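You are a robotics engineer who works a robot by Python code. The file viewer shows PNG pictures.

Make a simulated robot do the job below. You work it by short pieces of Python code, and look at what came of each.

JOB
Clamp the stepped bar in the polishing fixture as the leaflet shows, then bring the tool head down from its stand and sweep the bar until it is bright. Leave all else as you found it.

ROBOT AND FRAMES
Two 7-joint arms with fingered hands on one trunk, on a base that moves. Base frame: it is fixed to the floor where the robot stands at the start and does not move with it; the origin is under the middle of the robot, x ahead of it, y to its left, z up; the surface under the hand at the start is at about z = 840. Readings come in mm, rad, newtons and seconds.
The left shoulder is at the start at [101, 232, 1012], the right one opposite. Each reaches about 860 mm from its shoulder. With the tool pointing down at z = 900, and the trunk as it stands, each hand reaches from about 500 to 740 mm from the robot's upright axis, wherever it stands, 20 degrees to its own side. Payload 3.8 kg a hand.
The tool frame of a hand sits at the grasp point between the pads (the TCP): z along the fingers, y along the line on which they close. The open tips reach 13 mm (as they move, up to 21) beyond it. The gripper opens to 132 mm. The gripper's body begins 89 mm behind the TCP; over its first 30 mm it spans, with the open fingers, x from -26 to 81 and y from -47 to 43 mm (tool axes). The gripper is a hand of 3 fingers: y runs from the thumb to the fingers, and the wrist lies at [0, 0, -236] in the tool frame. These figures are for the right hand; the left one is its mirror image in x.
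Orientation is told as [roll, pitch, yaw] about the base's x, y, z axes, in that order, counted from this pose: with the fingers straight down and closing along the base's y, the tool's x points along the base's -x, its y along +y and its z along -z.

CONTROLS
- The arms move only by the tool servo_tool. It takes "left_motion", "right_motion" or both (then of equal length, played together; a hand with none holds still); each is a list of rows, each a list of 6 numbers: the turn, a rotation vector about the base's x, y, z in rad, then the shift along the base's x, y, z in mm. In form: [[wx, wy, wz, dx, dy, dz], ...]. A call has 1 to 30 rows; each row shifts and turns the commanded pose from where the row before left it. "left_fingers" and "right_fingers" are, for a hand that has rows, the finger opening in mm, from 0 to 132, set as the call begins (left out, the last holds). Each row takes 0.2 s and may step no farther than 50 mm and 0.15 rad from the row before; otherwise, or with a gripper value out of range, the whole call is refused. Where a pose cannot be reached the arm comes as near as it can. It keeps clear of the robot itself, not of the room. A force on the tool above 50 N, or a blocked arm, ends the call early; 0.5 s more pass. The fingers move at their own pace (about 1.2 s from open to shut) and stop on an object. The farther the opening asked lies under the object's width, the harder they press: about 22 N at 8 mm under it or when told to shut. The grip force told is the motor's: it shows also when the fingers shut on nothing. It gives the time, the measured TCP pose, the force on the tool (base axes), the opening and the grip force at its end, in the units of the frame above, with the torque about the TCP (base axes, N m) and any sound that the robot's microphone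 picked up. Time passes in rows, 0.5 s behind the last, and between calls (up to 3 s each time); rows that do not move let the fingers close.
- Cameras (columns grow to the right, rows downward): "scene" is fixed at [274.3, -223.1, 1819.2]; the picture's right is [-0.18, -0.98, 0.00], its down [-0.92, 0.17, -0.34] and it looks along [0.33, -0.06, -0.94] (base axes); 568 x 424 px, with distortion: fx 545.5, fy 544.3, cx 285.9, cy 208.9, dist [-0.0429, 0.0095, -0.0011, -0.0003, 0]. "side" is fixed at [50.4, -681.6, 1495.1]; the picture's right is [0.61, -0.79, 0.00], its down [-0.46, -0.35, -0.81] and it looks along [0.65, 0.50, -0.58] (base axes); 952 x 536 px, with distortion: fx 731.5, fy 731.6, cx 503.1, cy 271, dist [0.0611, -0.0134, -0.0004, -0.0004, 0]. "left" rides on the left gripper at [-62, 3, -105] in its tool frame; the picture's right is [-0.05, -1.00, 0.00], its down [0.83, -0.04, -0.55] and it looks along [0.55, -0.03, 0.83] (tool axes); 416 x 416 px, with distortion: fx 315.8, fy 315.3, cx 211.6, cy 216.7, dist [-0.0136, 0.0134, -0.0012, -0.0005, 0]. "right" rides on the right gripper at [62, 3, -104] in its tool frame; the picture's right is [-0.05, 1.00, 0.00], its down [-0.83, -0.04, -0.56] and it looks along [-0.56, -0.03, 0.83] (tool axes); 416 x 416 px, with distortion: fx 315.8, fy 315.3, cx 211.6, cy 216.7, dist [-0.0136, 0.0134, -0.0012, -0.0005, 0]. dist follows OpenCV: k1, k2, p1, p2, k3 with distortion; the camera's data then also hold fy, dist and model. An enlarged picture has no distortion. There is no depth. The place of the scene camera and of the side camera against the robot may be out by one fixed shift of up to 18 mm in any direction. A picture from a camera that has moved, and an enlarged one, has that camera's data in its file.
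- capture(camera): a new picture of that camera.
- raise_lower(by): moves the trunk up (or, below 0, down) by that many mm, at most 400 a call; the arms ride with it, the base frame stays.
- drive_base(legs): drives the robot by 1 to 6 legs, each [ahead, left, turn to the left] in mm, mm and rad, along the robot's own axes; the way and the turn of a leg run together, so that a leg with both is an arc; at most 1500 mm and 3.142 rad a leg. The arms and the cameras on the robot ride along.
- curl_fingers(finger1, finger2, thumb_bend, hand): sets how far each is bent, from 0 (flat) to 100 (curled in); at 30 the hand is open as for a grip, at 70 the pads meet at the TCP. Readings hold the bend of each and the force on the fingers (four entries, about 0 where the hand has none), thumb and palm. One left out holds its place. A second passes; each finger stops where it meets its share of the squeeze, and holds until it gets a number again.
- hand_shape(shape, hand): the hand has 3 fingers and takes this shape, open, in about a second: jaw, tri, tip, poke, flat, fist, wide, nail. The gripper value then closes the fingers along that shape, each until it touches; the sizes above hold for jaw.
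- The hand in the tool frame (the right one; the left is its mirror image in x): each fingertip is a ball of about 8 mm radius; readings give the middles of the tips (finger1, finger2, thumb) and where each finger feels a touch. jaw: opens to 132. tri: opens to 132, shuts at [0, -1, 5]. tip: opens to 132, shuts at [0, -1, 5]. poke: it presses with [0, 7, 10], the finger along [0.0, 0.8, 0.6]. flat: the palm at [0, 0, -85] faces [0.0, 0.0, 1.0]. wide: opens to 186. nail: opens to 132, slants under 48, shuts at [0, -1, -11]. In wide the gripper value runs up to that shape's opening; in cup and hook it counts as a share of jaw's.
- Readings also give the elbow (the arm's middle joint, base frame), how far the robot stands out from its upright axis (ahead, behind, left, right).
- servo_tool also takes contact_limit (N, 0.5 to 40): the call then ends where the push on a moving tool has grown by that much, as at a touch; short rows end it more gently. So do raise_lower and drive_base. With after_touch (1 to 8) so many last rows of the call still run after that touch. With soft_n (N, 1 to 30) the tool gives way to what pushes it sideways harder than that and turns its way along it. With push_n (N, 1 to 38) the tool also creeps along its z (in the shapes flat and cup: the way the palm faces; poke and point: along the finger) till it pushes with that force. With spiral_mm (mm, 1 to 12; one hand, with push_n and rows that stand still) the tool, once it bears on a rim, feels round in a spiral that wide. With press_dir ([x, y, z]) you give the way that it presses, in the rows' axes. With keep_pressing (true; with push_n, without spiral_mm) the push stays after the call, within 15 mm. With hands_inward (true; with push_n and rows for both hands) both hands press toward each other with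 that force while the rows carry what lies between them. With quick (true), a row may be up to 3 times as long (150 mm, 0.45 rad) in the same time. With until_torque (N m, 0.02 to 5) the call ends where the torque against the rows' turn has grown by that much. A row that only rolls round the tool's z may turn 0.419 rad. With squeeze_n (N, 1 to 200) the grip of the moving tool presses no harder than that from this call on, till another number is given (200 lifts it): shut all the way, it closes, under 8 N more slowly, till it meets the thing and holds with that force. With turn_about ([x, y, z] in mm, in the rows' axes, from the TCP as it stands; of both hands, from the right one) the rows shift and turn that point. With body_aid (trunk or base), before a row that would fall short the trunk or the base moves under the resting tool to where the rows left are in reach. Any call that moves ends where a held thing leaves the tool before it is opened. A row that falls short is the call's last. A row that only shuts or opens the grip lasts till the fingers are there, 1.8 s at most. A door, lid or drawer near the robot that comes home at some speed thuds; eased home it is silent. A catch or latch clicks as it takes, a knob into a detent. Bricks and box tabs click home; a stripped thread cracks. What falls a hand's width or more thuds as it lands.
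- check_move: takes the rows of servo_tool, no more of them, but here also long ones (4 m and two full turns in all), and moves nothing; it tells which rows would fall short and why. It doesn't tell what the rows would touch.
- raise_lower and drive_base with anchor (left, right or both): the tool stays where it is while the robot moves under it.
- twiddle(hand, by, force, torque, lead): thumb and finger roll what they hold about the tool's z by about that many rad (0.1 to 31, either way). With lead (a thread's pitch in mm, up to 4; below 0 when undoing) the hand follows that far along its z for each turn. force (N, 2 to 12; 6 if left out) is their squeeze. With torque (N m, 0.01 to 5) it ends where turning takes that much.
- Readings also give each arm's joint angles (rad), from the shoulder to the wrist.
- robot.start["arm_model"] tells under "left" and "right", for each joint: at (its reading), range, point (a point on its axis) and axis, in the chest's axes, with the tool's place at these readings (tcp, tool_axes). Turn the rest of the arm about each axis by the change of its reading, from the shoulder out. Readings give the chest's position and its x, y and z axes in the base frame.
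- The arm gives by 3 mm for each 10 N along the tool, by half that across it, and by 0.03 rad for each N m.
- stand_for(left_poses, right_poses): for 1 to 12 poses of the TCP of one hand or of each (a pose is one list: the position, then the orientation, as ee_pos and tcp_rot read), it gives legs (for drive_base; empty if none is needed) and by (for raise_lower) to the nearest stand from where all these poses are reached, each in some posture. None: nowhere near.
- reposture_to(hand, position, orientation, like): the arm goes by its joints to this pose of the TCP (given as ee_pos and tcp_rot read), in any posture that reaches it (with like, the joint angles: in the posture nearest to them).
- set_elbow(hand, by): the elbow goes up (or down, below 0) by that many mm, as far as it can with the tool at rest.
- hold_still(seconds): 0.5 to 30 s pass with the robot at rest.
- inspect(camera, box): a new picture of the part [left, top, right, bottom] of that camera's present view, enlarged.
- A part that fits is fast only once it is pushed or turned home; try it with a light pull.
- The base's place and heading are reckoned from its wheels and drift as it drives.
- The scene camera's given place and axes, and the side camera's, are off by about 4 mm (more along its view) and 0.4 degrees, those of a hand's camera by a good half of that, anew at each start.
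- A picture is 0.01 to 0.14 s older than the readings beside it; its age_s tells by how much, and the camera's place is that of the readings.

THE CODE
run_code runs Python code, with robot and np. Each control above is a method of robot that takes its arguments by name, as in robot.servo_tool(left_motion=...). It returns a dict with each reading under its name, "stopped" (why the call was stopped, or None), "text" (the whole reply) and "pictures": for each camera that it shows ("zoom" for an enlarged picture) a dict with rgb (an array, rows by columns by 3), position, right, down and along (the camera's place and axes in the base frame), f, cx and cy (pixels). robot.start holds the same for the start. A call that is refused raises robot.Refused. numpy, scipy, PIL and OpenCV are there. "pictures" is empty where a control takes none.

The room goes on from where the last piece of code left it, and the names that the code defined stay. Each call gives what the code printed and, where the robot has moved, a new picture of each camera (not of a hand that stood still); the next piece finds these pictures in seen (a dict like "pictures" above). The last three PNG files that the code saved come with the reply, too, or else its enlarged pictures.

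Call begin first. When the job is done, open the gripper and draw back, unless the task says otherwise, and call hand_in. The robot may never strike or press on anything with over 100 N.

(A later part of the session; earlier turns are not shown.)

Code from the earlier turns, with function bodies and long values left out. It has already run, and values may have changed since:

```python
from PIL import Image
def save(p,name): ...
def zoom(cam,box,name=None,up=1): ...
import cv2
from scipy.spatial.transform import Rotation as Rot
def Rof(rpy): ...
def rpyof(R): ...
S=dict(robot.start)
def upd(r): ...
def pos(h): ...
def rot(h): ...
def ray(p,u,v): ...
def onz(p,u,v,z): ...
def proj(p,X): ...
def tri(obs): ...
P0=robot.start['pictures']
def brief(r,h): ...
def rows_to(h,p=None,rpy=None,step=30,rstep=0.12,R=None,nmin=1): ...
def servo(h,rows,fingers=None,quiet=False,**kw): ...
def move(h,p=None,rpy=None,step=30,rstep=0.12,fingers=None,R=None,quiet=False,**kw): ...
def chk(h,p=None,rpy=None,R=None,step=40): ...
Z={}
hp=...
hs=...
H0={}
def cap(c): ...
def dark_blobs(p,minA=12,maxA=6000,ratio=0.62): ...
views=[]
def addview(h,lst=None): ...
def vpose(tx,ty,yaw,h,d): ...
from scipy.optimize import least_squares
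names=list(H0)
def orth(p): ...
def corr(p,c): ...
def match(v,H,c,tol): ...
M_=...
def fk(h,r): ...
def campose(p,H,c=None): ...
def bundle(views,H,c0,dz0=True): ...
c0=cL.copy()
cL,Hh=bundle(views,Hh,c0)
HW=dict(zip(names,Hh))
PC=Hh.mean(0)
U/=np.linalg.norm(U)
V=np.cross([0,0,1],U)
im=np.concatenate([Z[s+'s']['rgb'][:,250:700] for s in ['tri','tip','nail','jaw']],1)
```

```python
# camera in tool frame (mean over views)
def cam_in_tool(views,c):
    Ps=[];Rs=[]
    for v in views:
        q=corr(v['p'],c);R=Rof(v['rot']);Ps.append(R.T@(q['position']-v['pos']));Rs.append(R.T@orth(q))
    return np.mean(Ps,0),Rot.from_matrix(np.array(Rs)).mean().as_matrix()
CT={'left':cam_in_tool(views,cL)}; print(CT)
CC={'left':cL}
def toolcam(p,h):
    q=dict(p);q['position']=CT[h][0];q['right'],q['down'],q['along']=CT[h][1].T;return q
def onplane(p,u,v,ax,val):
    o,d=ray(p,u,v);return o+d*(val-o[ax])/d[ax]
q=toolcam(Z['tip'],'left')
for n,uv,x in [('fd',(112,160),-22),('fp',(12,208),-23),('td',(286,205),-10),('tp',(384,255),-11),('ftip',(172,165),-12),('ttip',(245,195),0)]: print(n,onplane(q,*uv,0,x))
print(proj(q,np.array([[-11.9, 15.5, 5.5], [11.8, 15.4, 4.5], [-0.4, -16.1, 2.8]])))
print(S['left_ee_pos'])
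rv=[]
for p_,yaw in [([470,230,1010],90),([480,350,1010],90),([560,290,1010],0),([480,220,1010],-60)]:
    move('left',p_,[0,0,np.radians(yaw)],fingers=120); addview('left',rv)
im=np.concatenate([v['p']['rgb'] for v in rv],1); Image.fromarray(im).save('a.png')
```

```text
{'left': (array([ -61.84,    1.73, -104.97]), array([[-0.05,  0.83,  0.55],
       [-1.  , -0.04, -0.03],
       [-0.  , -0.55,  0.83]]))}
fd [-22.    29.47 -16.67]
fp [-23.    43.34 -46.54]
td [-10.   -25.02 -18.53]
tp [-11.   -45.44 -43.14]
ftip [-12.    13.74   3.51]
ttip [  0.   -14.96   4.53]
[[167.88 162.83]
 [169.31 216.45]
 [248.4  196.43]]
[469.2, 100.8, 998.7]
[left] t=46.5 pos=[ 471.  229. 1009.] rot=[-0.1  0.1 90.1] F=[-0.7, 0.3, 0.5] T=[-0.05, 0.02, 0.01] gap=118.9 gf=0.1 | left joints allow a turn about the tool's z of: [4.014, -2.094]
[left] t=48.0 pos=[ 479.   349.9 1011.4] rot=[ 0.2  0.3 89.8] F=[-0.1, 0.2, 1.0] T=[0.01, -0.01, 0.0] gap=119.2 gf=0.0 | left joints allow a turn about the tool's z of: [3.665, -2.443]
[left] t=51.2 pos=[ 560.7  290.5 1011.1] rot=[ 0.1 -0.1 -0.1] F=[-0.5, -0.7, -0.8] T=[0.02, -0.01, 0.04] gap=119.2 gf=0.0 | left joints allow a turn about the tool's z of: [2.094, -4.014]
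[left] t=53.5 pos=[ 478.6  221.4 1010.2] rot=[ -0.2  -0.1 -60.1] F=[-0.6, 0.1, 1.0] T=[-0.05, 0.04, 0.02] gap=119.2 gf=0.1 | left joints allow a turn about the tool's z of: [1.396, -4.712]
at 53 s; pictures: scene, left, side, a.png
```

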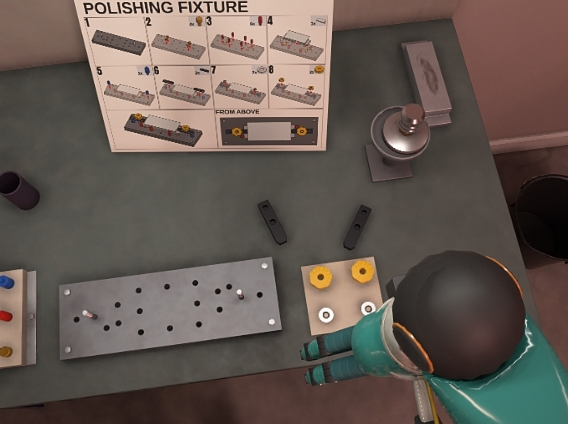

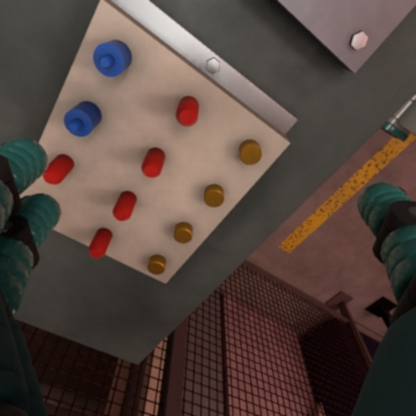

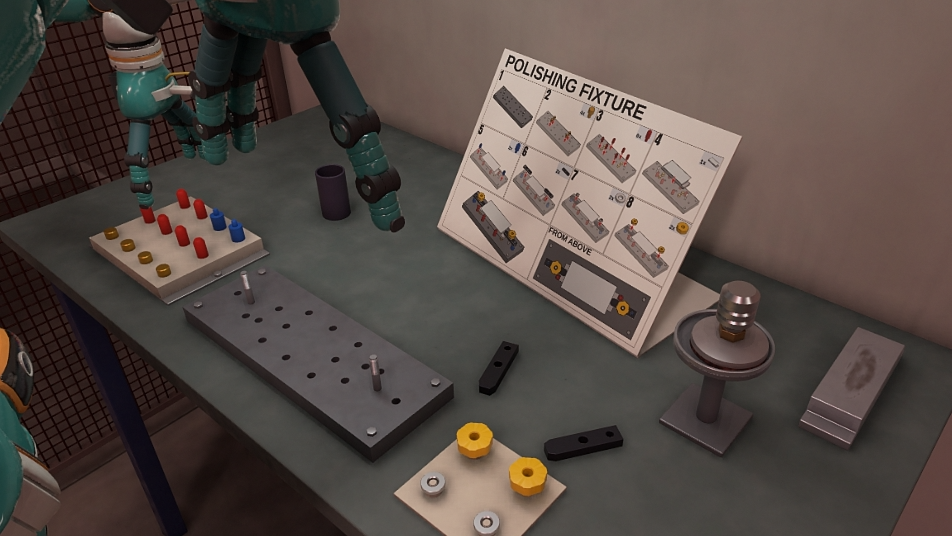

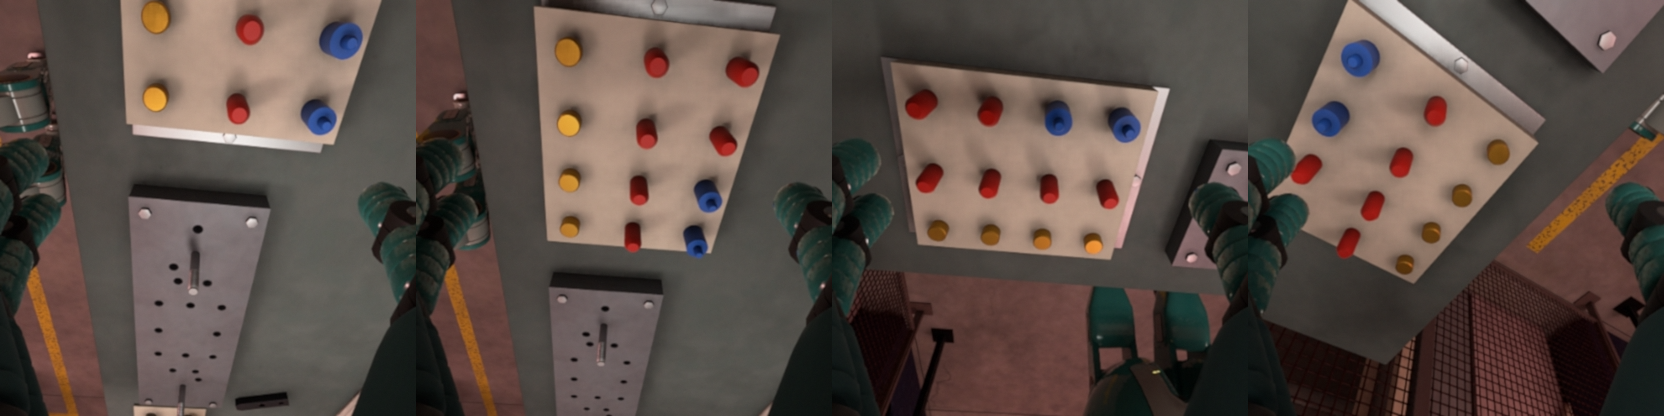

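```python
from scipy.spatial import ConvexHull
TH=np.linspace(0,2*np.pi,48,endpoint=False); CS=np.c_[np.cos(TH),np.sin(TH)]
def ring(c,r,z,ax=None):
    if ax is None: return np.c_[c[0]+r*CS[:,0],c[1]+r*CS[:,1],np.full(len(CS),c[2]+z)]
    a=np.array(ax,float);a/=np.linalg.norm(a);e1=np.cross(a,[0,1,0]);e1/=np.linalg.norm(e1);e2=np.cross(a,e1)
    return np.array(c)+z*a+r*(CS[:,:1]*e1+CS[:,1:]*e2)
def sil_sd(p,pieces,c,pts,ax=None):
    ds=[]
    for pc in pieces:
        uv=proj(p,np.vstack([ring(c,r,z,ax) for r,z in pc]))
        eq=ConvexHull(uv).equations
        ds.append((pts@eq[:,:2].T+eq[:,2]).max(1))
    return np.min(ds,0)
def draw_sil(im,p,pieces,c,ax=None,col=(0,255,0),s=1):
    for pc in pieces:
        uv=proj(p,np.vstack([ring(c,r,z,ax) for r,z in pc])); h=uv[ConvexHull(uv).vertices]
        cv2.polylines(im,[np.int32(((h+.5)*s-.5)*16)],True,col,1,cv2.LINE_AA,4)
def cmap(p,kind):
    a=np.asarray(p['rgb']).astype(np.float32)+4; R_,G,B=a[...,0],a[...,1],a[...,2]; T=R_+G+B
    if kind=='R': return (R_-G)/T/0.30
    if kind=='G': return np.minimum((G-B)/T/0.15,(R_-G)/T/0.03)
    if kind=='B': return (B-R_)/T/0.14
def contours(p,kind,up=3,minA=60):
    m=cv2.resize(cmap(p,kind),None,fx=up,fy=up,interpolation=cv2.INTER_CUBIC)>1
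    cs,_=cv2.findContours(m.astype(np.uint8),cv2.RETR_EXTERNAL,cv2.CHAIN_APPROX_NONE)
    return [(c[:,0,:]+.5)/up-.5 for c in cs if cv2.contourArea(c)>minA*up*up]
rq=[corr(v['p'],cL) for v in rv]
init={}
for k,a,b in [('G1',(569,227),(1093,245)),('G2',(569,180),(1042,239)),('G3',(568,124),(990,234)),('G4',(568,52),(937,230)),('R1',(632,237),(1107,193)),('R2',(639,190),(1049,188)),('R3',(646,133),(989,183)),('R4',(656,62),(929,177)),('B1',(696,240),(1124,125)),('B2',(708,195),(1058,118)),('R5',(723,140),(990,111)),('R6',(742,71),(921,104))]:
    init[k]=tri([(rq[1],a[0]-416,a[1]),(rq[2],b[0]-832,b[1])])[0]; print(k,init[k])
def prof(kind,x):
    if kind=='G': r,h=x[:2]; return [[(r,0),(r,h-1),(r-1,h)]]
    if kind=='R': r,h,ch=x[:3]; return [[(r,0),(r,h-ch),(r*0.6,h)]]
    if kind=='B': r,h,r2,h2=x[:4]; return [[(r,0),(r,h)],[(r2,h),(r2,h2-3),(r2*.6,h2)]]
obs=[]
for i,q in enumerate(rq):
    for kind in 'GRB':
        for c in contours(q,kind):
            if c.min()<2 or c.max()>413: continue
            for k in init:
                if k[0]==kind and np.linalg.norm(proj(q,init[k])-c.mean(0))<7: obs.append((i,k,c[::6]))
ks=list(init)
def res(x):
    z=x[0];pp={'G':x[1:3],'R':x[3:6],'B':x[6:10]};xy=x[10:34].reshape(-1,2);e=x[34:].reshape(-1,6)
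    qs=[corr(q,ei) for q,ei in zip(rq,e)]
    return np.concatenate([sil_sd(qs[i],prof(k[0],pp[k[0]]),np.r_[xy[ks.index(k)],z],c)/0.6 for i,k,c in obs]+[(e[:,:3]/0.001).ravel(),(e[:,3:]/0.6).ravel()])
x0=np.r_[862,8,10,7,28,5,10,22,4,32,np.ravel([init[k][:2] for k in ks]),np.zeros(24)]
s=least_squares(res,x0,loss='soft_l1',x_scale='jac',max_nfev=25,diff_step=None)
x=s.x;print(len(obs),np.sqrt(np.mean(s.fun**2))*.6,x[:10]); print(x[34:].reshape(-1,6))
RK={k:np.r_[xy,x[0]] for k,xy in zip(ks,x[10:34].reshape(-1,2))}; PP={'G':x[1:3],'R':x[3:6],'B':x[6:10]}
for k in ks: print(k,RK[k],np.round([(RK[k]-PC)@U,(RK[k]-PC)@V],1))
```

```text
G1 [430.17 233.09 872.19]
G2 [433.23 283.37 870.52]
G3 [435.98 333.57 870.56]
G4 [439.05 384.26 871.42]
R1 [491.26 229.   877.14]
R2 [494.26 280.11 877.4 ]
R3 [496.54 331.12 877.84]
R4 [499.62 381.25 877.67]
B1 [552.25 226.58 876.89]
B2 [554.65 277.12 876.61]
R5 [557.19 327.89 877.2 ]
R6 [559.81 378.24 877.64]
40 0.7286595117140833 [866.68   8.14  10.35   7.12  28.95   5.39   8.8   24.02   4.36  32.79]
[[ 0.   -0.    0.   -1.06  0.02  0.49]
 [-0.    0.   -0.    0.34  0.08 -0.56]
 [-0.    0.   -0.   -0.41  0.32  1.15]
 [-0.   -0.    0.   -0.94 -0.52 -0.98]]
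G1 [431.38 233.43 866.68] [-279.5  -40.2]
G2 [433.95 283.64 866.68] [-329.7  -40.2]
G3 [436.37 333.7  866.68] [-379.9  -40.2]
G4 [438.82 383.93 866.68] [-430.2  -40.2]
R1 [491.45 230.3  866.68] [-279.3   19.9]
R2 [494.   280.48 866.68] [-329.5   20. ]
R3 [496.48 330.77 866.68] [-379.9   20. ]
R4 [499.05 380.92 866.68] [-430.1   20.1]
B1 [551.75 227.32 866.68] [-279.3   80.3]
B2 [554.15 277.47 866.68] [-329.5   80.2]
R5 [556.69 327.78 866.68] [-379.8   80.3]
R6 [559.27 377.96 866.68] [-430.1   80.4]
at 53 s; pictures: none, as the robot has not moved
```

```python
def W(u,v,z=0): return PC+u*U+v*V+np.array([0,0,z])
def toP(X): d=np.array(X)-PC; return np.array([d@U,d@V,d[2]])
def locate(p,h='left',tol=14,verbose=True,prior=True):
    """camera pose from plate holes"""
    v=dict(p=p); m=match(v,Hh,CC[h],tol)
    q0=corr(p,CC[h])
    if len(m)<2: 
        if verbose: print('few holes',len(m))
        return q0,0
    idx=[i for i,_ in m]; uv=np.array([a for _,a in m])
    f=lambda e: np.r_[np.ravel(proj(corr(q0,e),Hh[idx])-uv)/0.15,e[:3]/0.0012,e[3:]/0.8]
    s=least_squares(f,np.zeros(6),loss='soft_l1',f_scale=2,x_scale='jac')
    if verbose: print('holes',len(m),'rms px',round(np.sqrt(np.mean(s.fun[:-6]**2))*.15,2),'shift',orth(q0)@s.x[3:])
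    return corr(q0,s.x),len(m)
def tool_from_cam(q,h):
    R=orth(q)@CT[h][1].T; return q['position']-R@CT[h][0],R
qa,_=locate(views[-1]['p']); qb,_=locate(views[0]['p']); qc,_=locate(Z['tip']); qd,_=locate(rv[0]['p'])
X,e=tri([(qa,319,125),(qb,76,223),(qc,200,160),(qd,193,291)]); print('stud L top',toP(X),e)
X,e=tri([(qa,74,324),(qb,369,247)]); print('stud R top',toP(X),e)
def hand_caps(yf,yt):
    c=[]
    for sx in(-12,12):
        c+=[((sx,yf,5),(sx,yf+14,-16.7),8.8),((sx,yf+14,-16.7),(sx,yf+28,-46.5),10.5)]
    c+=[((0,-yt,4),(0,-yt-9,-18.5),8.8),((0,-yt-9,-18.5),(0,-yt-29,-43),11)]
    pts=[];rs=[]
    for a,b,r in c:
        for t in np.linspace(0,1,9): pts.append(np.array(a)*(1-t)+np.array(b)*t); rs.append(r)
    return np.array(pts),np.array(rs)
def clearance(tcp,yaw,yf,yt,obst):
    pts,rs=hand_caps(yf,yt); P=tcp+pts@Rof([0,0,yaw]).T; best=99
    for c,r,h in obst:
        dr=np.maximum(0,np.hypot(*(P[:,:2]-c[:2]).T)-r); dz=np.maximum(0,P[:,2]-c[2]-h)
        best=min(best,(np.hypot(dr,dz)-rs).min())
    return best
DIM={'G':(8,10),'R':(7,29),'B':(9.5,33)}
obst=[(W(-128.5,0),5,50),(W(128.5,0),5,50)]
order=['GLN','GLF','GRN','GRF','RL','RR','RNL','RFL','RNR','RFR']
for k in order:
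    gh={'G':8.5,'R':17}[k[0]]; out=[]
    for yaw in range(-120,181,15):
        y=np.radians(yaw); tcp=HW[k]+[0,0,gh+5]-Rof([0,0,y])@[0,2.7,0]
        out.append((yaw,int(clearance(tcp,y,13.3+4,13.3+4,obst))))
    print(k,out); obst.append((HW[k],*DIM[k[0]]))
```

```text
holes 15 rms px 0.05 shift [-0.64  0.91 -1.97]
holes 15 rms px 0.05 shift [-0.42 -0.25 -0.28]
holes 10 rms px 0.04 shift [1.44 0.12 0.91]
holes 15 rms px 0.05 shift [-0.77  1.07  0.26]
stud L top [-128.27    0.37   49.81] [0.57 0.6  0.2  0.26]
stud R top [129.58  -0.08  49.42] [0.48 0.48]
GLN [(-120, 22), (-105, 17), (-90, 13), (-75, 5), (-60, -2), (-45, -10), (-30, -5), (-15, -8), (0, -9), (15, 0), (30, 7), (45, 14), (60, 18), (75, 23), (90, 24), (105, 17), (120, 9), (135, 0), (150, -11), (165, -8), (180, 1)]
GLF [(-120, 0), (-105, -3), (-90, -4), (-75, -2), (-60, 1), (-45, 7), (-30, 5), (-15, -3), (0, -10), (15, -5), (30, -9), (45, -8), (60, -4), (75, -1), (90, 1), (105, -2), (120, -4), (135, -3), (150, 0), (165, 4), (180, -1)]
GRN [(-120, 0), (-105, 8), (-90, 15), (-75, 19), (-60, 24), (-45, 24), (-30, 16), (-15, 8), (0, -1), (15, -11), (30, -7), (45, 2), (60, 12), (75, 20), (90, 26), (105, 21), (120, 17), (135, 13), (150, 5), (165, -3), (180, -10)]
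GRF [(-120, 0), (-105, -3), (-90, -4), (-75, -2), (-60, 1), (-45, 0), (-30, -11), (-15, -8), (0, 1), (15, 2), (30, -1), (45, -4), (60, -4), (75, -1), (90, 1), (105, -2), (120, -4), (135, -10), (150, -5), (165, -8), (180, -9)]
RL [(-120, -1), (-105, -2), (-90, -7), (-75, -10), (-60, -8), (-45, -6), (-30, -10), (-15, -8), (0, -3), (15, 0), (30, 0), (45, 0), (60, 3), (75, 6), (90, 3), (105, -3), (120, -11), (135, -11), (150, -5), (165, -1), (180, -1)]
RR [(-120, 3), (-105, 6), (-90, 3), (-75, -3), (-60, -11), (-45, -11), (-30, -5), (-15, -1), (0, -1), (15, 0), (30, -1), (45, -1), (60, -1), (75, -2), (90, -7), (105, -10), (120, -8), (135, -6), (150, -10), (165, -8), (180, -3)]
RNL [(-120, 18), (-105, 14), (-90, 10), (-75, 9), (-60, 9), (-45, 11), (-30, 14), (-15, 11), (0, 9), (15, 9), (30, 11), (45, 14), (60, 19), (75, 23), (90, 21), (105, 16), (120, 12), (135, 9), (150, 8), (165, 9), (180, 12)]
RFL [(-120, 13), (-105, 18), (-90, 23), (-75, 22), (-60, 17), (-45, 13), (-30, 10), (-15, 9), (0, 9), (15, 12), (30, 13), (45, 10), (60, 9), (75, 9), (90, 11), (105, 15), (120, 20), (135, 24), (150, 20), (165, 15), (180, 11)]
RNR [(-120, 9), (-105, 9), (-90, 11), (-75, 15), (-60, 20), (-45, 25), (-30, 20), (-15, 15), (0, 11), (15, 9), (30, 8), (45, 10), (60, 13), (75, 18), (90, 23), (105, 22), (120, 17), (135, 13), (150, 10), (165, 9), (180, 9)]
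RFR [(-120, 19), (-105, 23), (-90, 21), (-75, 16), (-60, 12), (-45, 9), (-30, 8), (-15, 9), (0, 12), (15, 17), (30, 22), (45, 23), (60, 18), (75, 14), (90, 10), (105, 9), (120, 9), (135, 11), (150, 14), (165, 11), (180, 9)]
at 53 s; pictures: none, as the robot has not moved
```

```python
def rad(d): return np.radians(d)
def hold(t=0.5): return upd(robot.hold_still(seconds=t))
def fine(h,p,rpy,tol=0.9,n=3):
    for i in range(n):
        e=np.array(p)-pos(h); w=Rot.from_matrix(Rof(rpy)@Rof(rot(h)).T).as_rotvec()
        if np.linalg.norm(e)<tol and np.linalg.norm(w)<0.006: break
        servo(h,[list(map(float,np.r_[w,e])),[0]*6],quiet=True)
def down(h,d,lim=3,step=2.0,**kw):
    n=int(np.ceil(abs(d)/step)); return servo(h,[[0,0,0,0,0,-d/n]]*n,contact_limit=lim,**kw)
def up(h,d,step=8,**kw):
    n=int(np.ceil(abs(d)/step)); return servo(h,[[0,0,0,0,0,d/n]]*n,**kw)
def hands(h):
    print({k[len(h)+1:]:S[k] for k in S if k.startswith(h) and any(w in k for w in('finger','bend','touch','shape'))})
upd(robot.hand_shape(shape='tip',hand='left'))
yaw=rad(87)
g=RK['G1']-Rof([0,0,yaw])@[0,2.5,0]
move('left',g+[0,0,110],[0,0,yaw],fingers=26)
move('left',g+[0,0,35],[0,0,yaw]); hold(); fine('left',g+[0,0,35],[0,0,yaw])
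p=cap('left'); q,n=locate(p); print(tool_from_cam(q,'left')[0]-g, pos('left')-g)
im=cv2.resize(p['rgb'],None,fx=2,fy=2,interpolation=cv2.INTER_CUBIC)
for k in RK: draw_sil(im,q,prof(k[0],PP[k[0]]),RK[k],s=2) if k in('G1','R1','B1') else 0
Image.fromarray(im).save('a.png'); hands('left')
```

```text
[left] t=59.2 pos=[434.8 231.4 977.5] rot=[ 0.1  0.1 87.1] F=[0.0, 0.8, 0.8] T=[-0.01, 0.0, -0.01] gap=25.7 gf=0.0 | left joints allow a turn about the tool's z of: [4.014, -2.094]
[left] t=60.3 pos=[434.4 234.  901.2] rot=[ 0.1  0.1 87.1] F=[-0.4, -0.6, 0.8] T=[-0.02, 0.0, -0.03] gap=25.7 gf=0.1 | left joints allow a turn about the tool's z of: [4.014, -1.92]
holes 6 rms px 0.05 shift [-0.2   1.04 -0.17]
[-1.46  0.26 33.94] [-1.78 -0.5  34.02]
{'finger_gap': 25.7, 'shape': 'tip', 'bend': [62.0, 62.0, 62.0], 'finger forces': [0.0, 0.1, 0.1, 0.1, 0.0, 0.0], 'fingertips': [[-12.1, 20.7, 5.1], [11.6, 21.7, 4.8], [0.2, -22.3, 4.2]]}
at 62 s; pictures: scene, left, side, a.png
```

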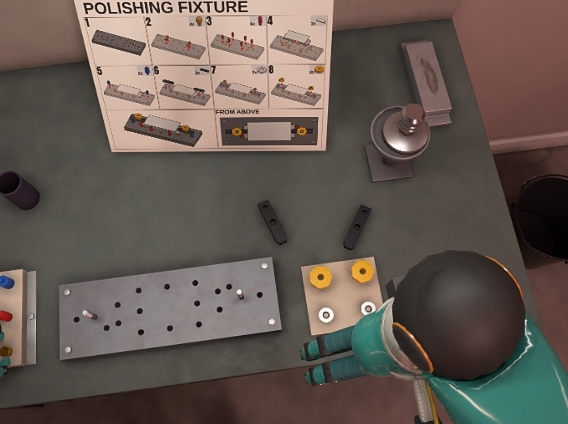

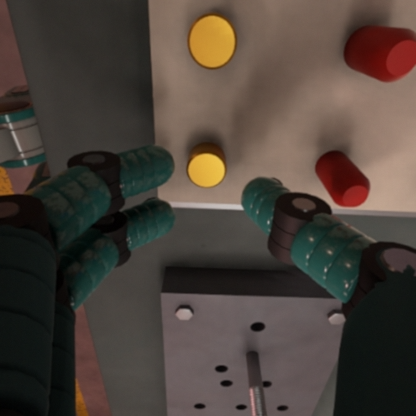

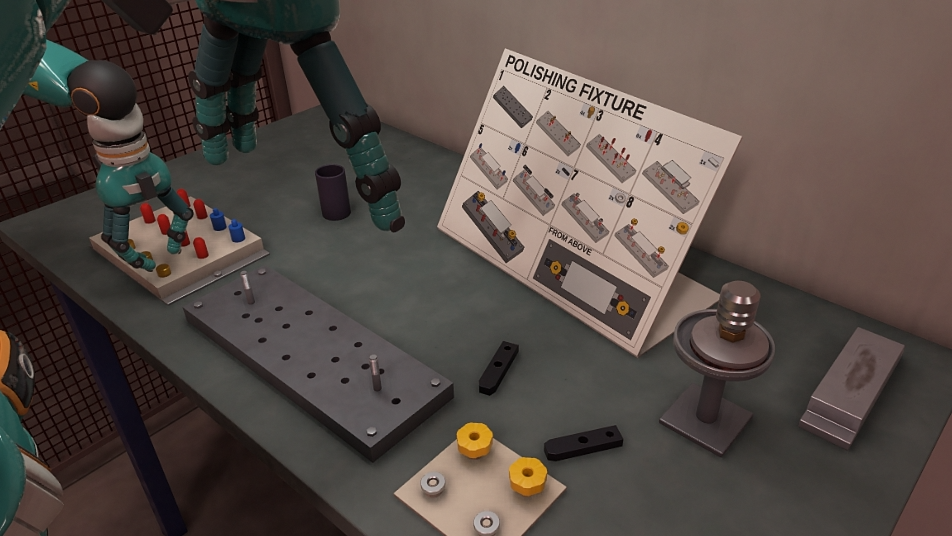

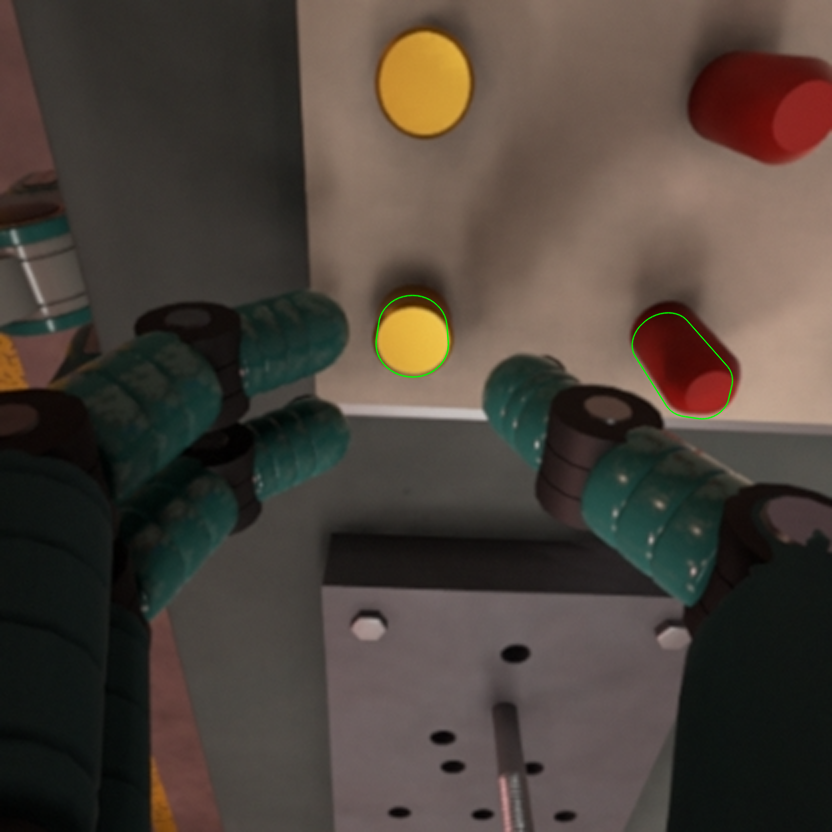

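```python
servo('left',[[0,0,0,1.5,0.3,-7]]+[[0,0,0,0,0,-7]])
r=down('left',14,lim=3,step=1.0); print(pos('left')-g); hands('left')
p=zoom('left',[130,120,290,280],'a.png',2)
zoom('side',[110,215,230,300],'b.png')
```

```text
[left] t=63.2 pos=[433.7 232.6 885.7] rot=[ 0.  -0.5 87. ] F=[-0.3, -1.0, -0.1] T=[-0.01, -0.01, -0.01] gap=25.7 gf=0.0 | left joints allow a turn about the tool's z of: [4.014, -1.92]
[left] t=65.9 pos=[434.1 232.2 877.8] rot=[ 0.  -0.5 87. ] F=[-0.3, -0.3, -0.3] T=[0.01, 0.04, 0.0] gap=25.9 gf=0.0 STOPPED: stopped in row 11 (left hand): the force on the tool changed by as much as was asked; the commanded pose now lies on the row's line, as far along as the tool got | left_touch: [-, [16.2, 18.7, 14.2], -] / left joints allow a turn about the tool's z of: [4.014, -1.92] / stopped in row 11 (left hand): the force on the tool changed by as much as was asked; the commanded pose now lies on the row's line, as far along as the tool got
[ 0.22 -1.1  11.12]
{'finger_gap': 25.9, 'shape': 'tip', 'bend': [62.0, 62.0, 62.0], 'finger forces': [0.1, 0.5, 0.0, 0.0, 0.0, 0.0], 'fingertips': [[-12.1, 20.7, 5.1], [11.6, 21.7, 4.8], [0.2, -22.3, 4.2]], 'touch': [None, [16.2, 18.7, 14.2], None]}
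at 66 s; pictures: scene, left, side, a.png, b.png
```

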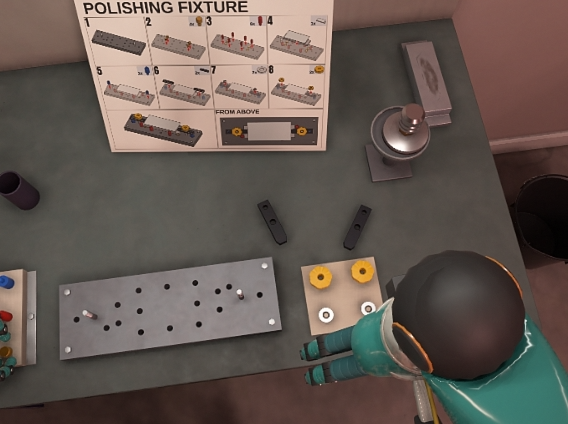

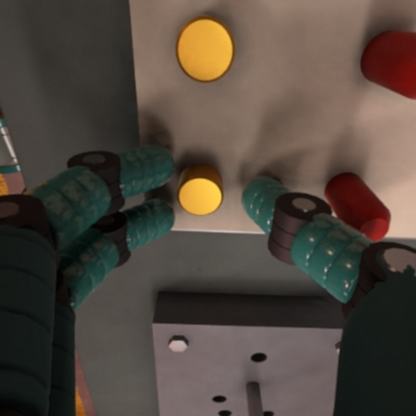

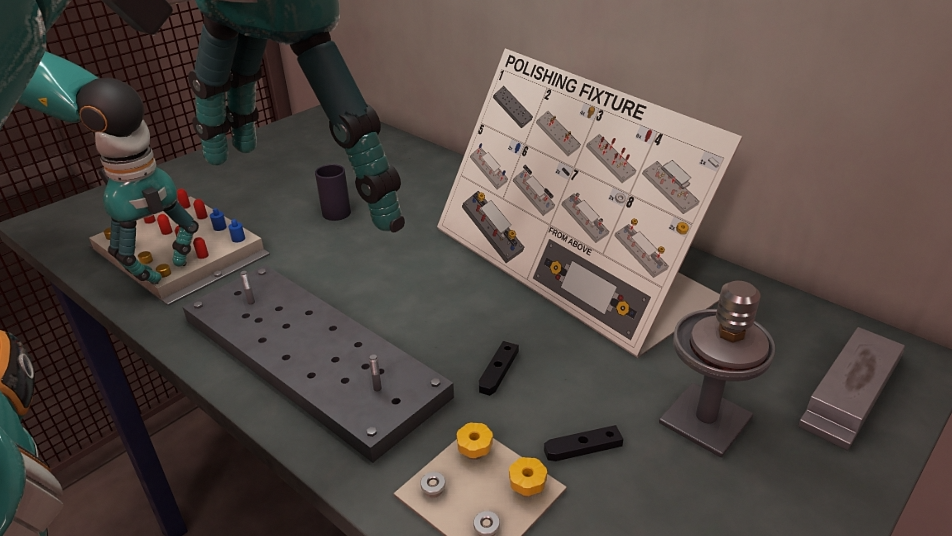

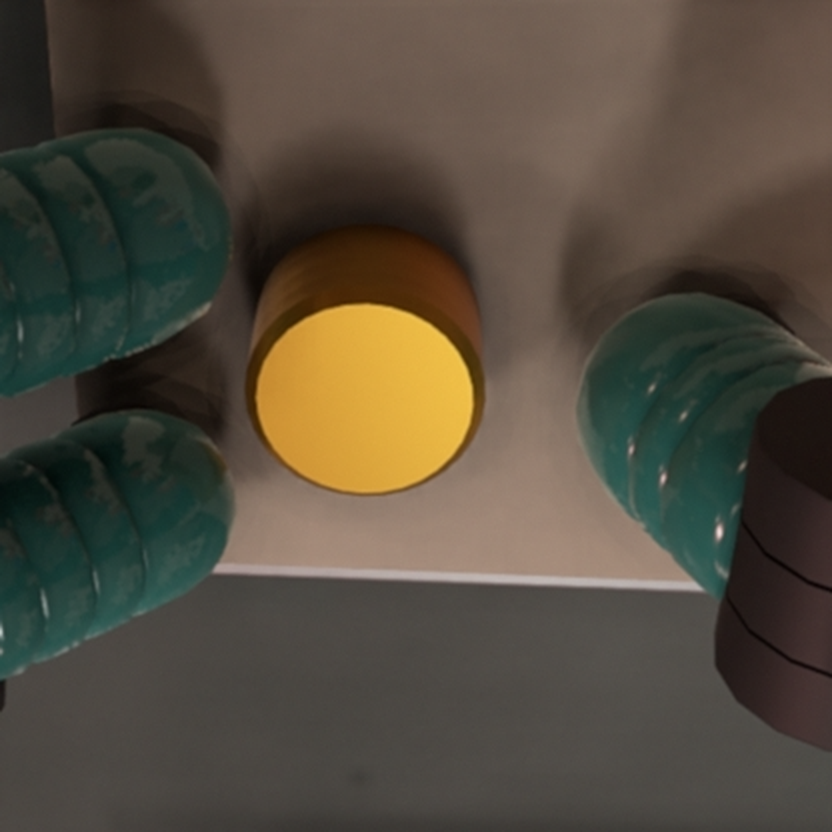

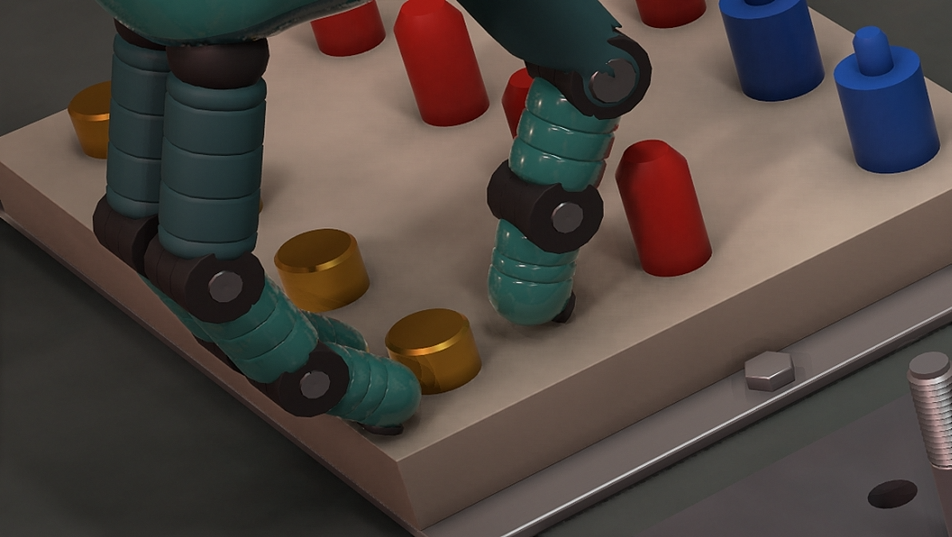

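```python
r=servo('left',[[0,0,0,0,0.5,0.7],[0]*6],quiet=True)
r=servo('left',[[0]*6],fingers=0,squeeze_n=10); hands('left')
r=servo('left',[[0,0,0,0,0,2]]*3+[[0,0,0,0,0,5]]*6); hands('left')
p=zoom('left',[130,120,290,280],'a.png',2)
zoom('side',[110,200,230,290],'b.png')
```

```text
[left] t=67.2 pos=[434.2 232.2 878. ] rot=[-0.1 -0.5 87. ] F=[-0.4, 0.3, 1.3] T=[0.01, 0.0, 0.01] gap=11.4 gf=0.1 | left_mean force: [0.35, -0.23, 0.5] / left_touch: [[-7.0, 9.9, 9.2], -, [1.9, -12.2, 9.5]] / right_mean force: [-0.14, 0.03, -0.19] / left joints allow a turn about the tool's z of: [4.014, -1.92]
{'finger_gap': 11.4, 'shape': 'tip', 'bend': [66.0, 66.0, 67.0], 'finger forces': [1.0, 0.3, 0.1, 0.1, 1.8, 0.0], 'fingertips': [[-12.1, 14.3, 5.3], [12.4, 14.4, 5.2], [0.1, -14.8, 4.4]], 'touch': [[-7.0, 9.9, 9.2], None, [1.9, -12.2, 9.5]]}
[left] t=69.4 pos=[433.5 234.3 914.7] rot=[ 0.3 -0.5 87.1] F=[-0.4, 0.0, -0.6] T=[0.01, -0.01, 0.01] gap=8.3 gf=9.7 | left_touch: [[-6.9, 9.2, 4.6], [6.7, 9.0, 5.3], [-0.1, -6.2, 4.3]] / left joints allow a turn about the tool's z of: [4.014, -1.92]
{'finger_gap': 8.3, 'shape': 'tip', 'bend': [67.0, 68.0, 67.0], 'finger forces': [5.2, 4.9, 0.0, 0.1, 8.6, 0.0], 'fingertips': [[-12.5, 12.8, 4.7], [12.1, 11.4, 5.0], [0.0, -12.0, 3.9]], 'touch': [[-6.9, 9.2, 4.6], [6.7, 9.0, 5.3], [-0.1, -6.2, 4.3]]}
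at 69 s; pictures: scene, left, side, a.png, b.png
```

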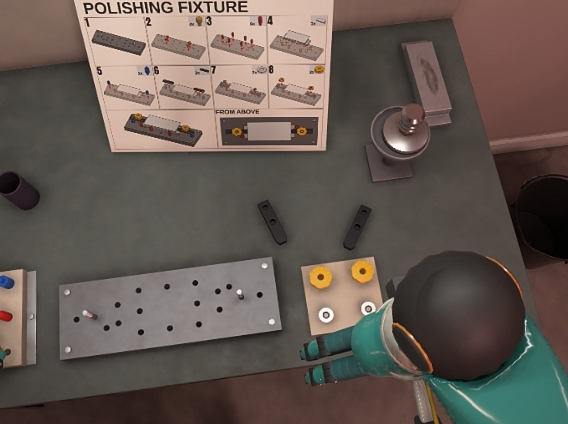

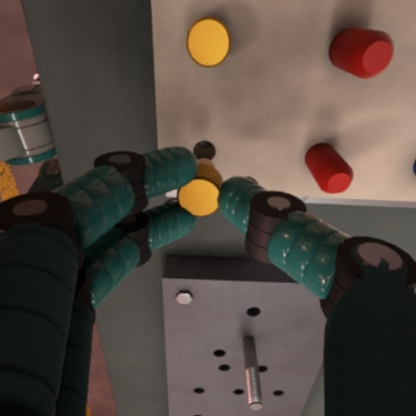

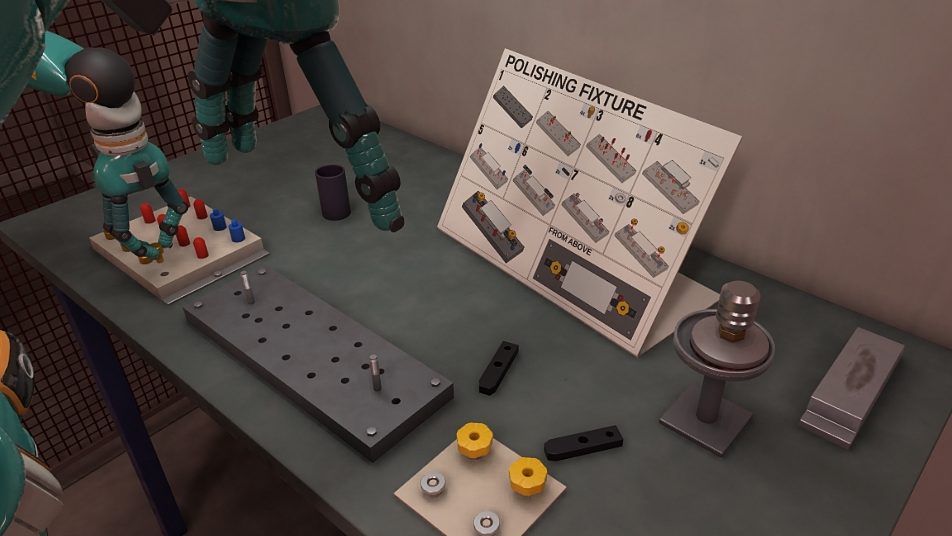

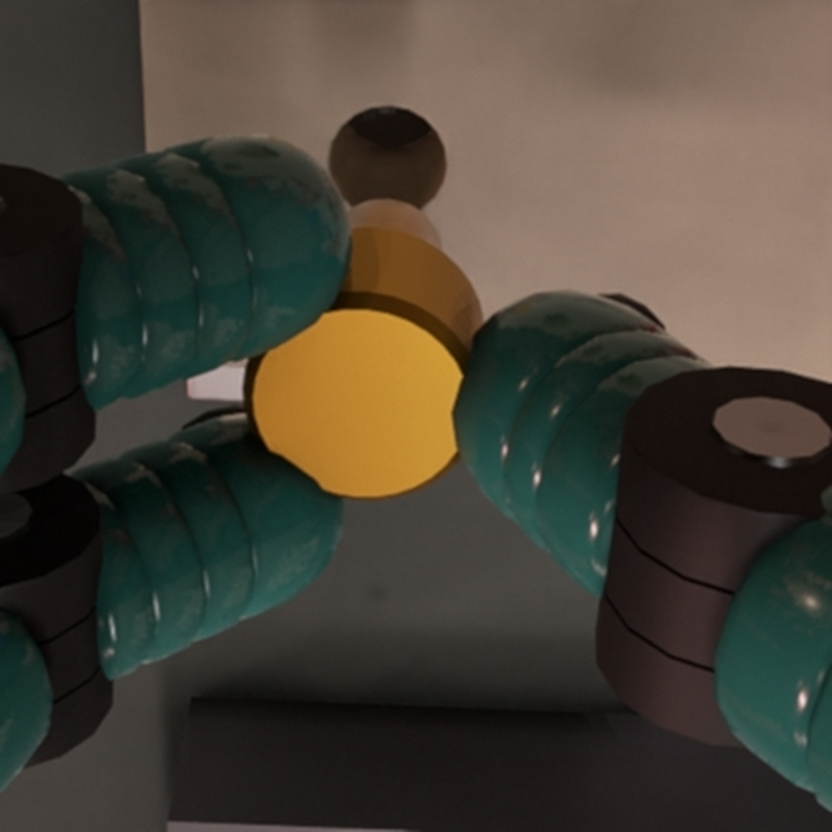

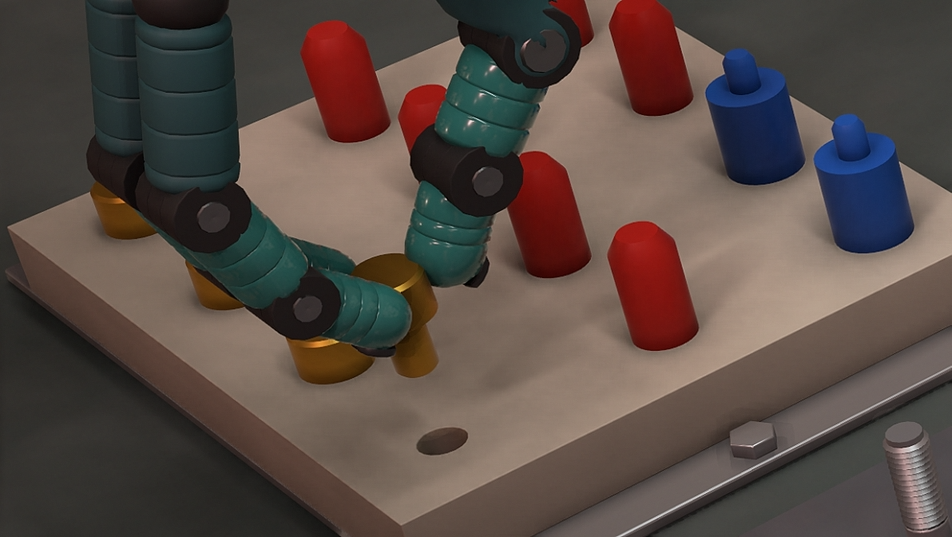

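```python
def calib_fixed(p):
    b=dark_blobs(p,ratio=0.7); print(len(b))
    return b
CF={}
for cam,key,hh,sc_ in [('side','side_plate',hs,1.3),('scene','scene_plate',hp,2)]:
    p=Z[key]; b=dark_blobs(p,ratio=0.72); idx=[];uv=[]
    for i,k in enumerate(names):
        g_=(np.array(hh[k])+.5)/sc_-.5; d=np.linalg.norm(b[:,:2]-g_,axis=1)
        if d.min()<2: idx.append(i);uv.append(b[d.argmin(),:2])
    # correction as base-frame shift and base-frame rotation
    def cf(p,e):
        q=dict(p);q['position']=np.array(p['position'])+e[3:];M=Rot.from_rotvec(e[:3]).as_matrix()@orth(p);q['right'],q['down'],q['along']=M.T;return q
    s=least_squares(lambda e:np.r_[np.ravel(proj(cf(p,e),Hh[idx])-np.array(uv))/0.15,e[:3]/0.007,e[3:]/10],np.zeros(6),x_scale='jac')
    CF[cam]=s.x; print(cam,len(idx),np.sqrt(np.mean(s.fun[:-6]**2))*.15,s.x[:3]*57.3,s.x[3:])
def zf(cam,box,name=None,up=1): return cf(zoom(cam,box,name,up),CF[cam])
def zat(cam,X,w,name=None,up=1):
    base=cf(P0[cam],CF[cam]); u,v=proj(base,X); Hh_,W_=P0[cam]['rgb'].shape[:2]; hgt=w*Hh_/W_
    u=np.clip(u,w/2,W_-w/2); v=np.clip(v,hgt/2,Hh_-hgt/2)
    return zf(cam,[u-w/2,v-hgt/2,u+w/2,v+hgt/2],name,up)
def hzoom(h,box):
    """zoom of hand camera expressed in the tool frame and in the base frame"""
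    full=cap(h); z=zoom(h,box); M=orth(full); Mz=orth(z); rel=M.T@Mz
    t=dict(z); t['position']=CT[h][0]; t['right'],t['down'],t['along']=(CT[h][1]@rel).T
    return full,z,t,rel
full,z,t,rel=hzoom('left',[160,140,240,220]); print(rel, z['f'],z['cx'],z['cy'])
GP=[[(8,0),(8,11),(7.2,12)],[(4.5,0),(4.5,-12),(4,-13)]]
im=cv2.resize(z['rgb'],None,fx=2,fy=2,interpolation=cv2.INTER_CUBIC)
draw_sil(im,t,GP+[[(7.2,12),(7.2,12.01)]],[0,2.6,13.5],ax=[0,0,-1],s=2)
Image.fromarray(im).save('a.png')
```

```text
side 15 0.04265369528413221 [-0.13  0.32  0.07] [-4.71  2.42 -2.69]
scene 16 0.03163297928072207 [-0.07  0.37 -0.15] [-7.61  4.82  0.65]
[[ 1. -0. -0.]
 [-0.  1. -0.]
 [-0. -0.  1.]] 1640.3 268.3 398.9
at 69 s; pictures: a.png
```

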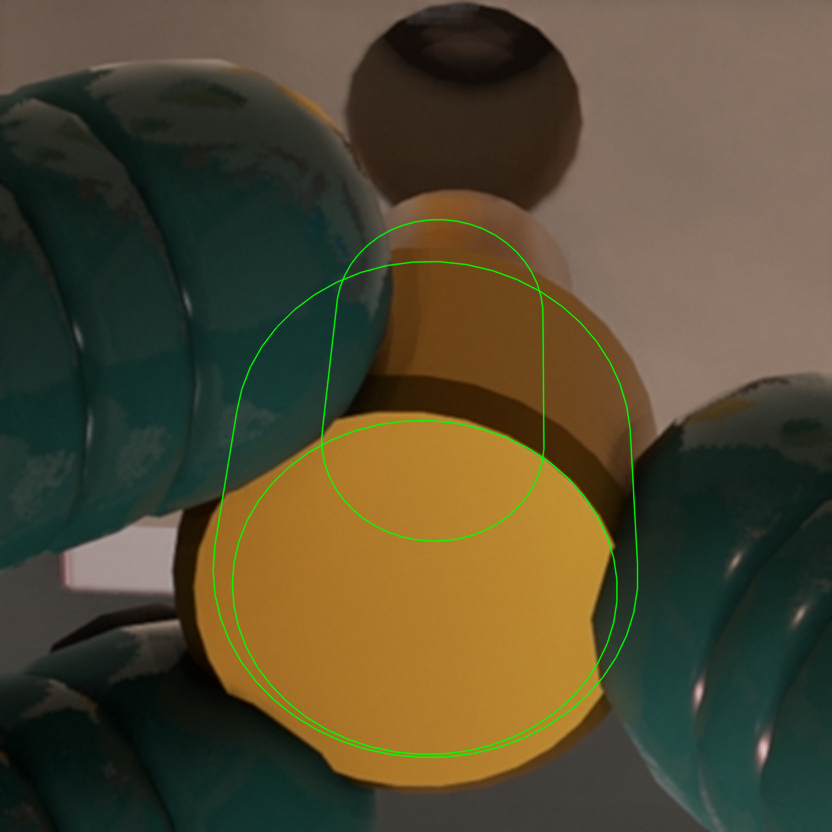

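```python
R=Rof([0,0,yaw]); tipT=np.array([0,2.3,28.])
tgt=HW['GLN']+[0,0,6]-R@tipT
move('left',[pos('left')[0],pos('left')[1],965],[0,0,yaw])
move('left',[tgt[0],tgt[1],965],[0,0,yaw],step=25)
move('left',tgt,[0,0,yaw],step=15); hold()
full,z,t,rel=hzoom('left',[160,130,250,220]); q,n=locate(full); tp,tR=tool_from_cam(q,'left'); print(tp-tgt,rpyof(tR)*57.3)
zs=zat('side',HW['GLN']+[0,0,15],100,'b.png')
Image.fromarray(cv2.resize(z['rgb'],None,fx=2,fy=2,interpolation=cv2.INTER_CUBIC)).save('a.png')
```

```text
[left] t=70.2 pos=[433.8 234.5 965.6] rot=[-0.1  0.1 87.1] F=[-0.6, 0.0, -0.4] T=[0.0, 0.03, 0.0] gap=8.3 gf=10.3 | left_touch: [[-6.8, 8.7, 4.5], [6.7, 8.2, 4.6], [0.7, -6.0, 3.7]] / left joints allow a turn about the tool's z of: [4.014, -2.094]
[left] t=72.2 pos=[450.8  36.5 963.9] rot=[ 0.1  0.  87.1] F=[0.4, 0.3, -0.9] T=[-0.03, 0.0, -0.03] gap=8.3 gf=9.5 | left_touch: [[-6.7, 8.7, 5.7], [6.7, 9.1, 5.2], [-0.5, -6.2, 4.5]] / left joints allow a turn about the tool's z of: [4.363, -2.269]
[left] t=73.5 pos=[447.5  43.5 900.9] rot=[-0.1  0.1 87.1] F=[0.2, -0.8, -0.7] T=[0.0, -0.02, -0.01] gap=9.5 gf=9.8 | left_touch: [[-7.1, 8.3, 4.3], [6.9, 7.5, 3.7], [0.3, -6.3, 3.7]] / left joints allow a turn about the tool's z of: [4.363, -2.269]
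holes 10 rms px 0.05 shift [ 1.12 -0.41 -0.47]
[-1.75  2.68 -0.18] [ 0.03  0.09 87.14]
at 74 s; pictures: scene, left, side, b.png, a.png
```

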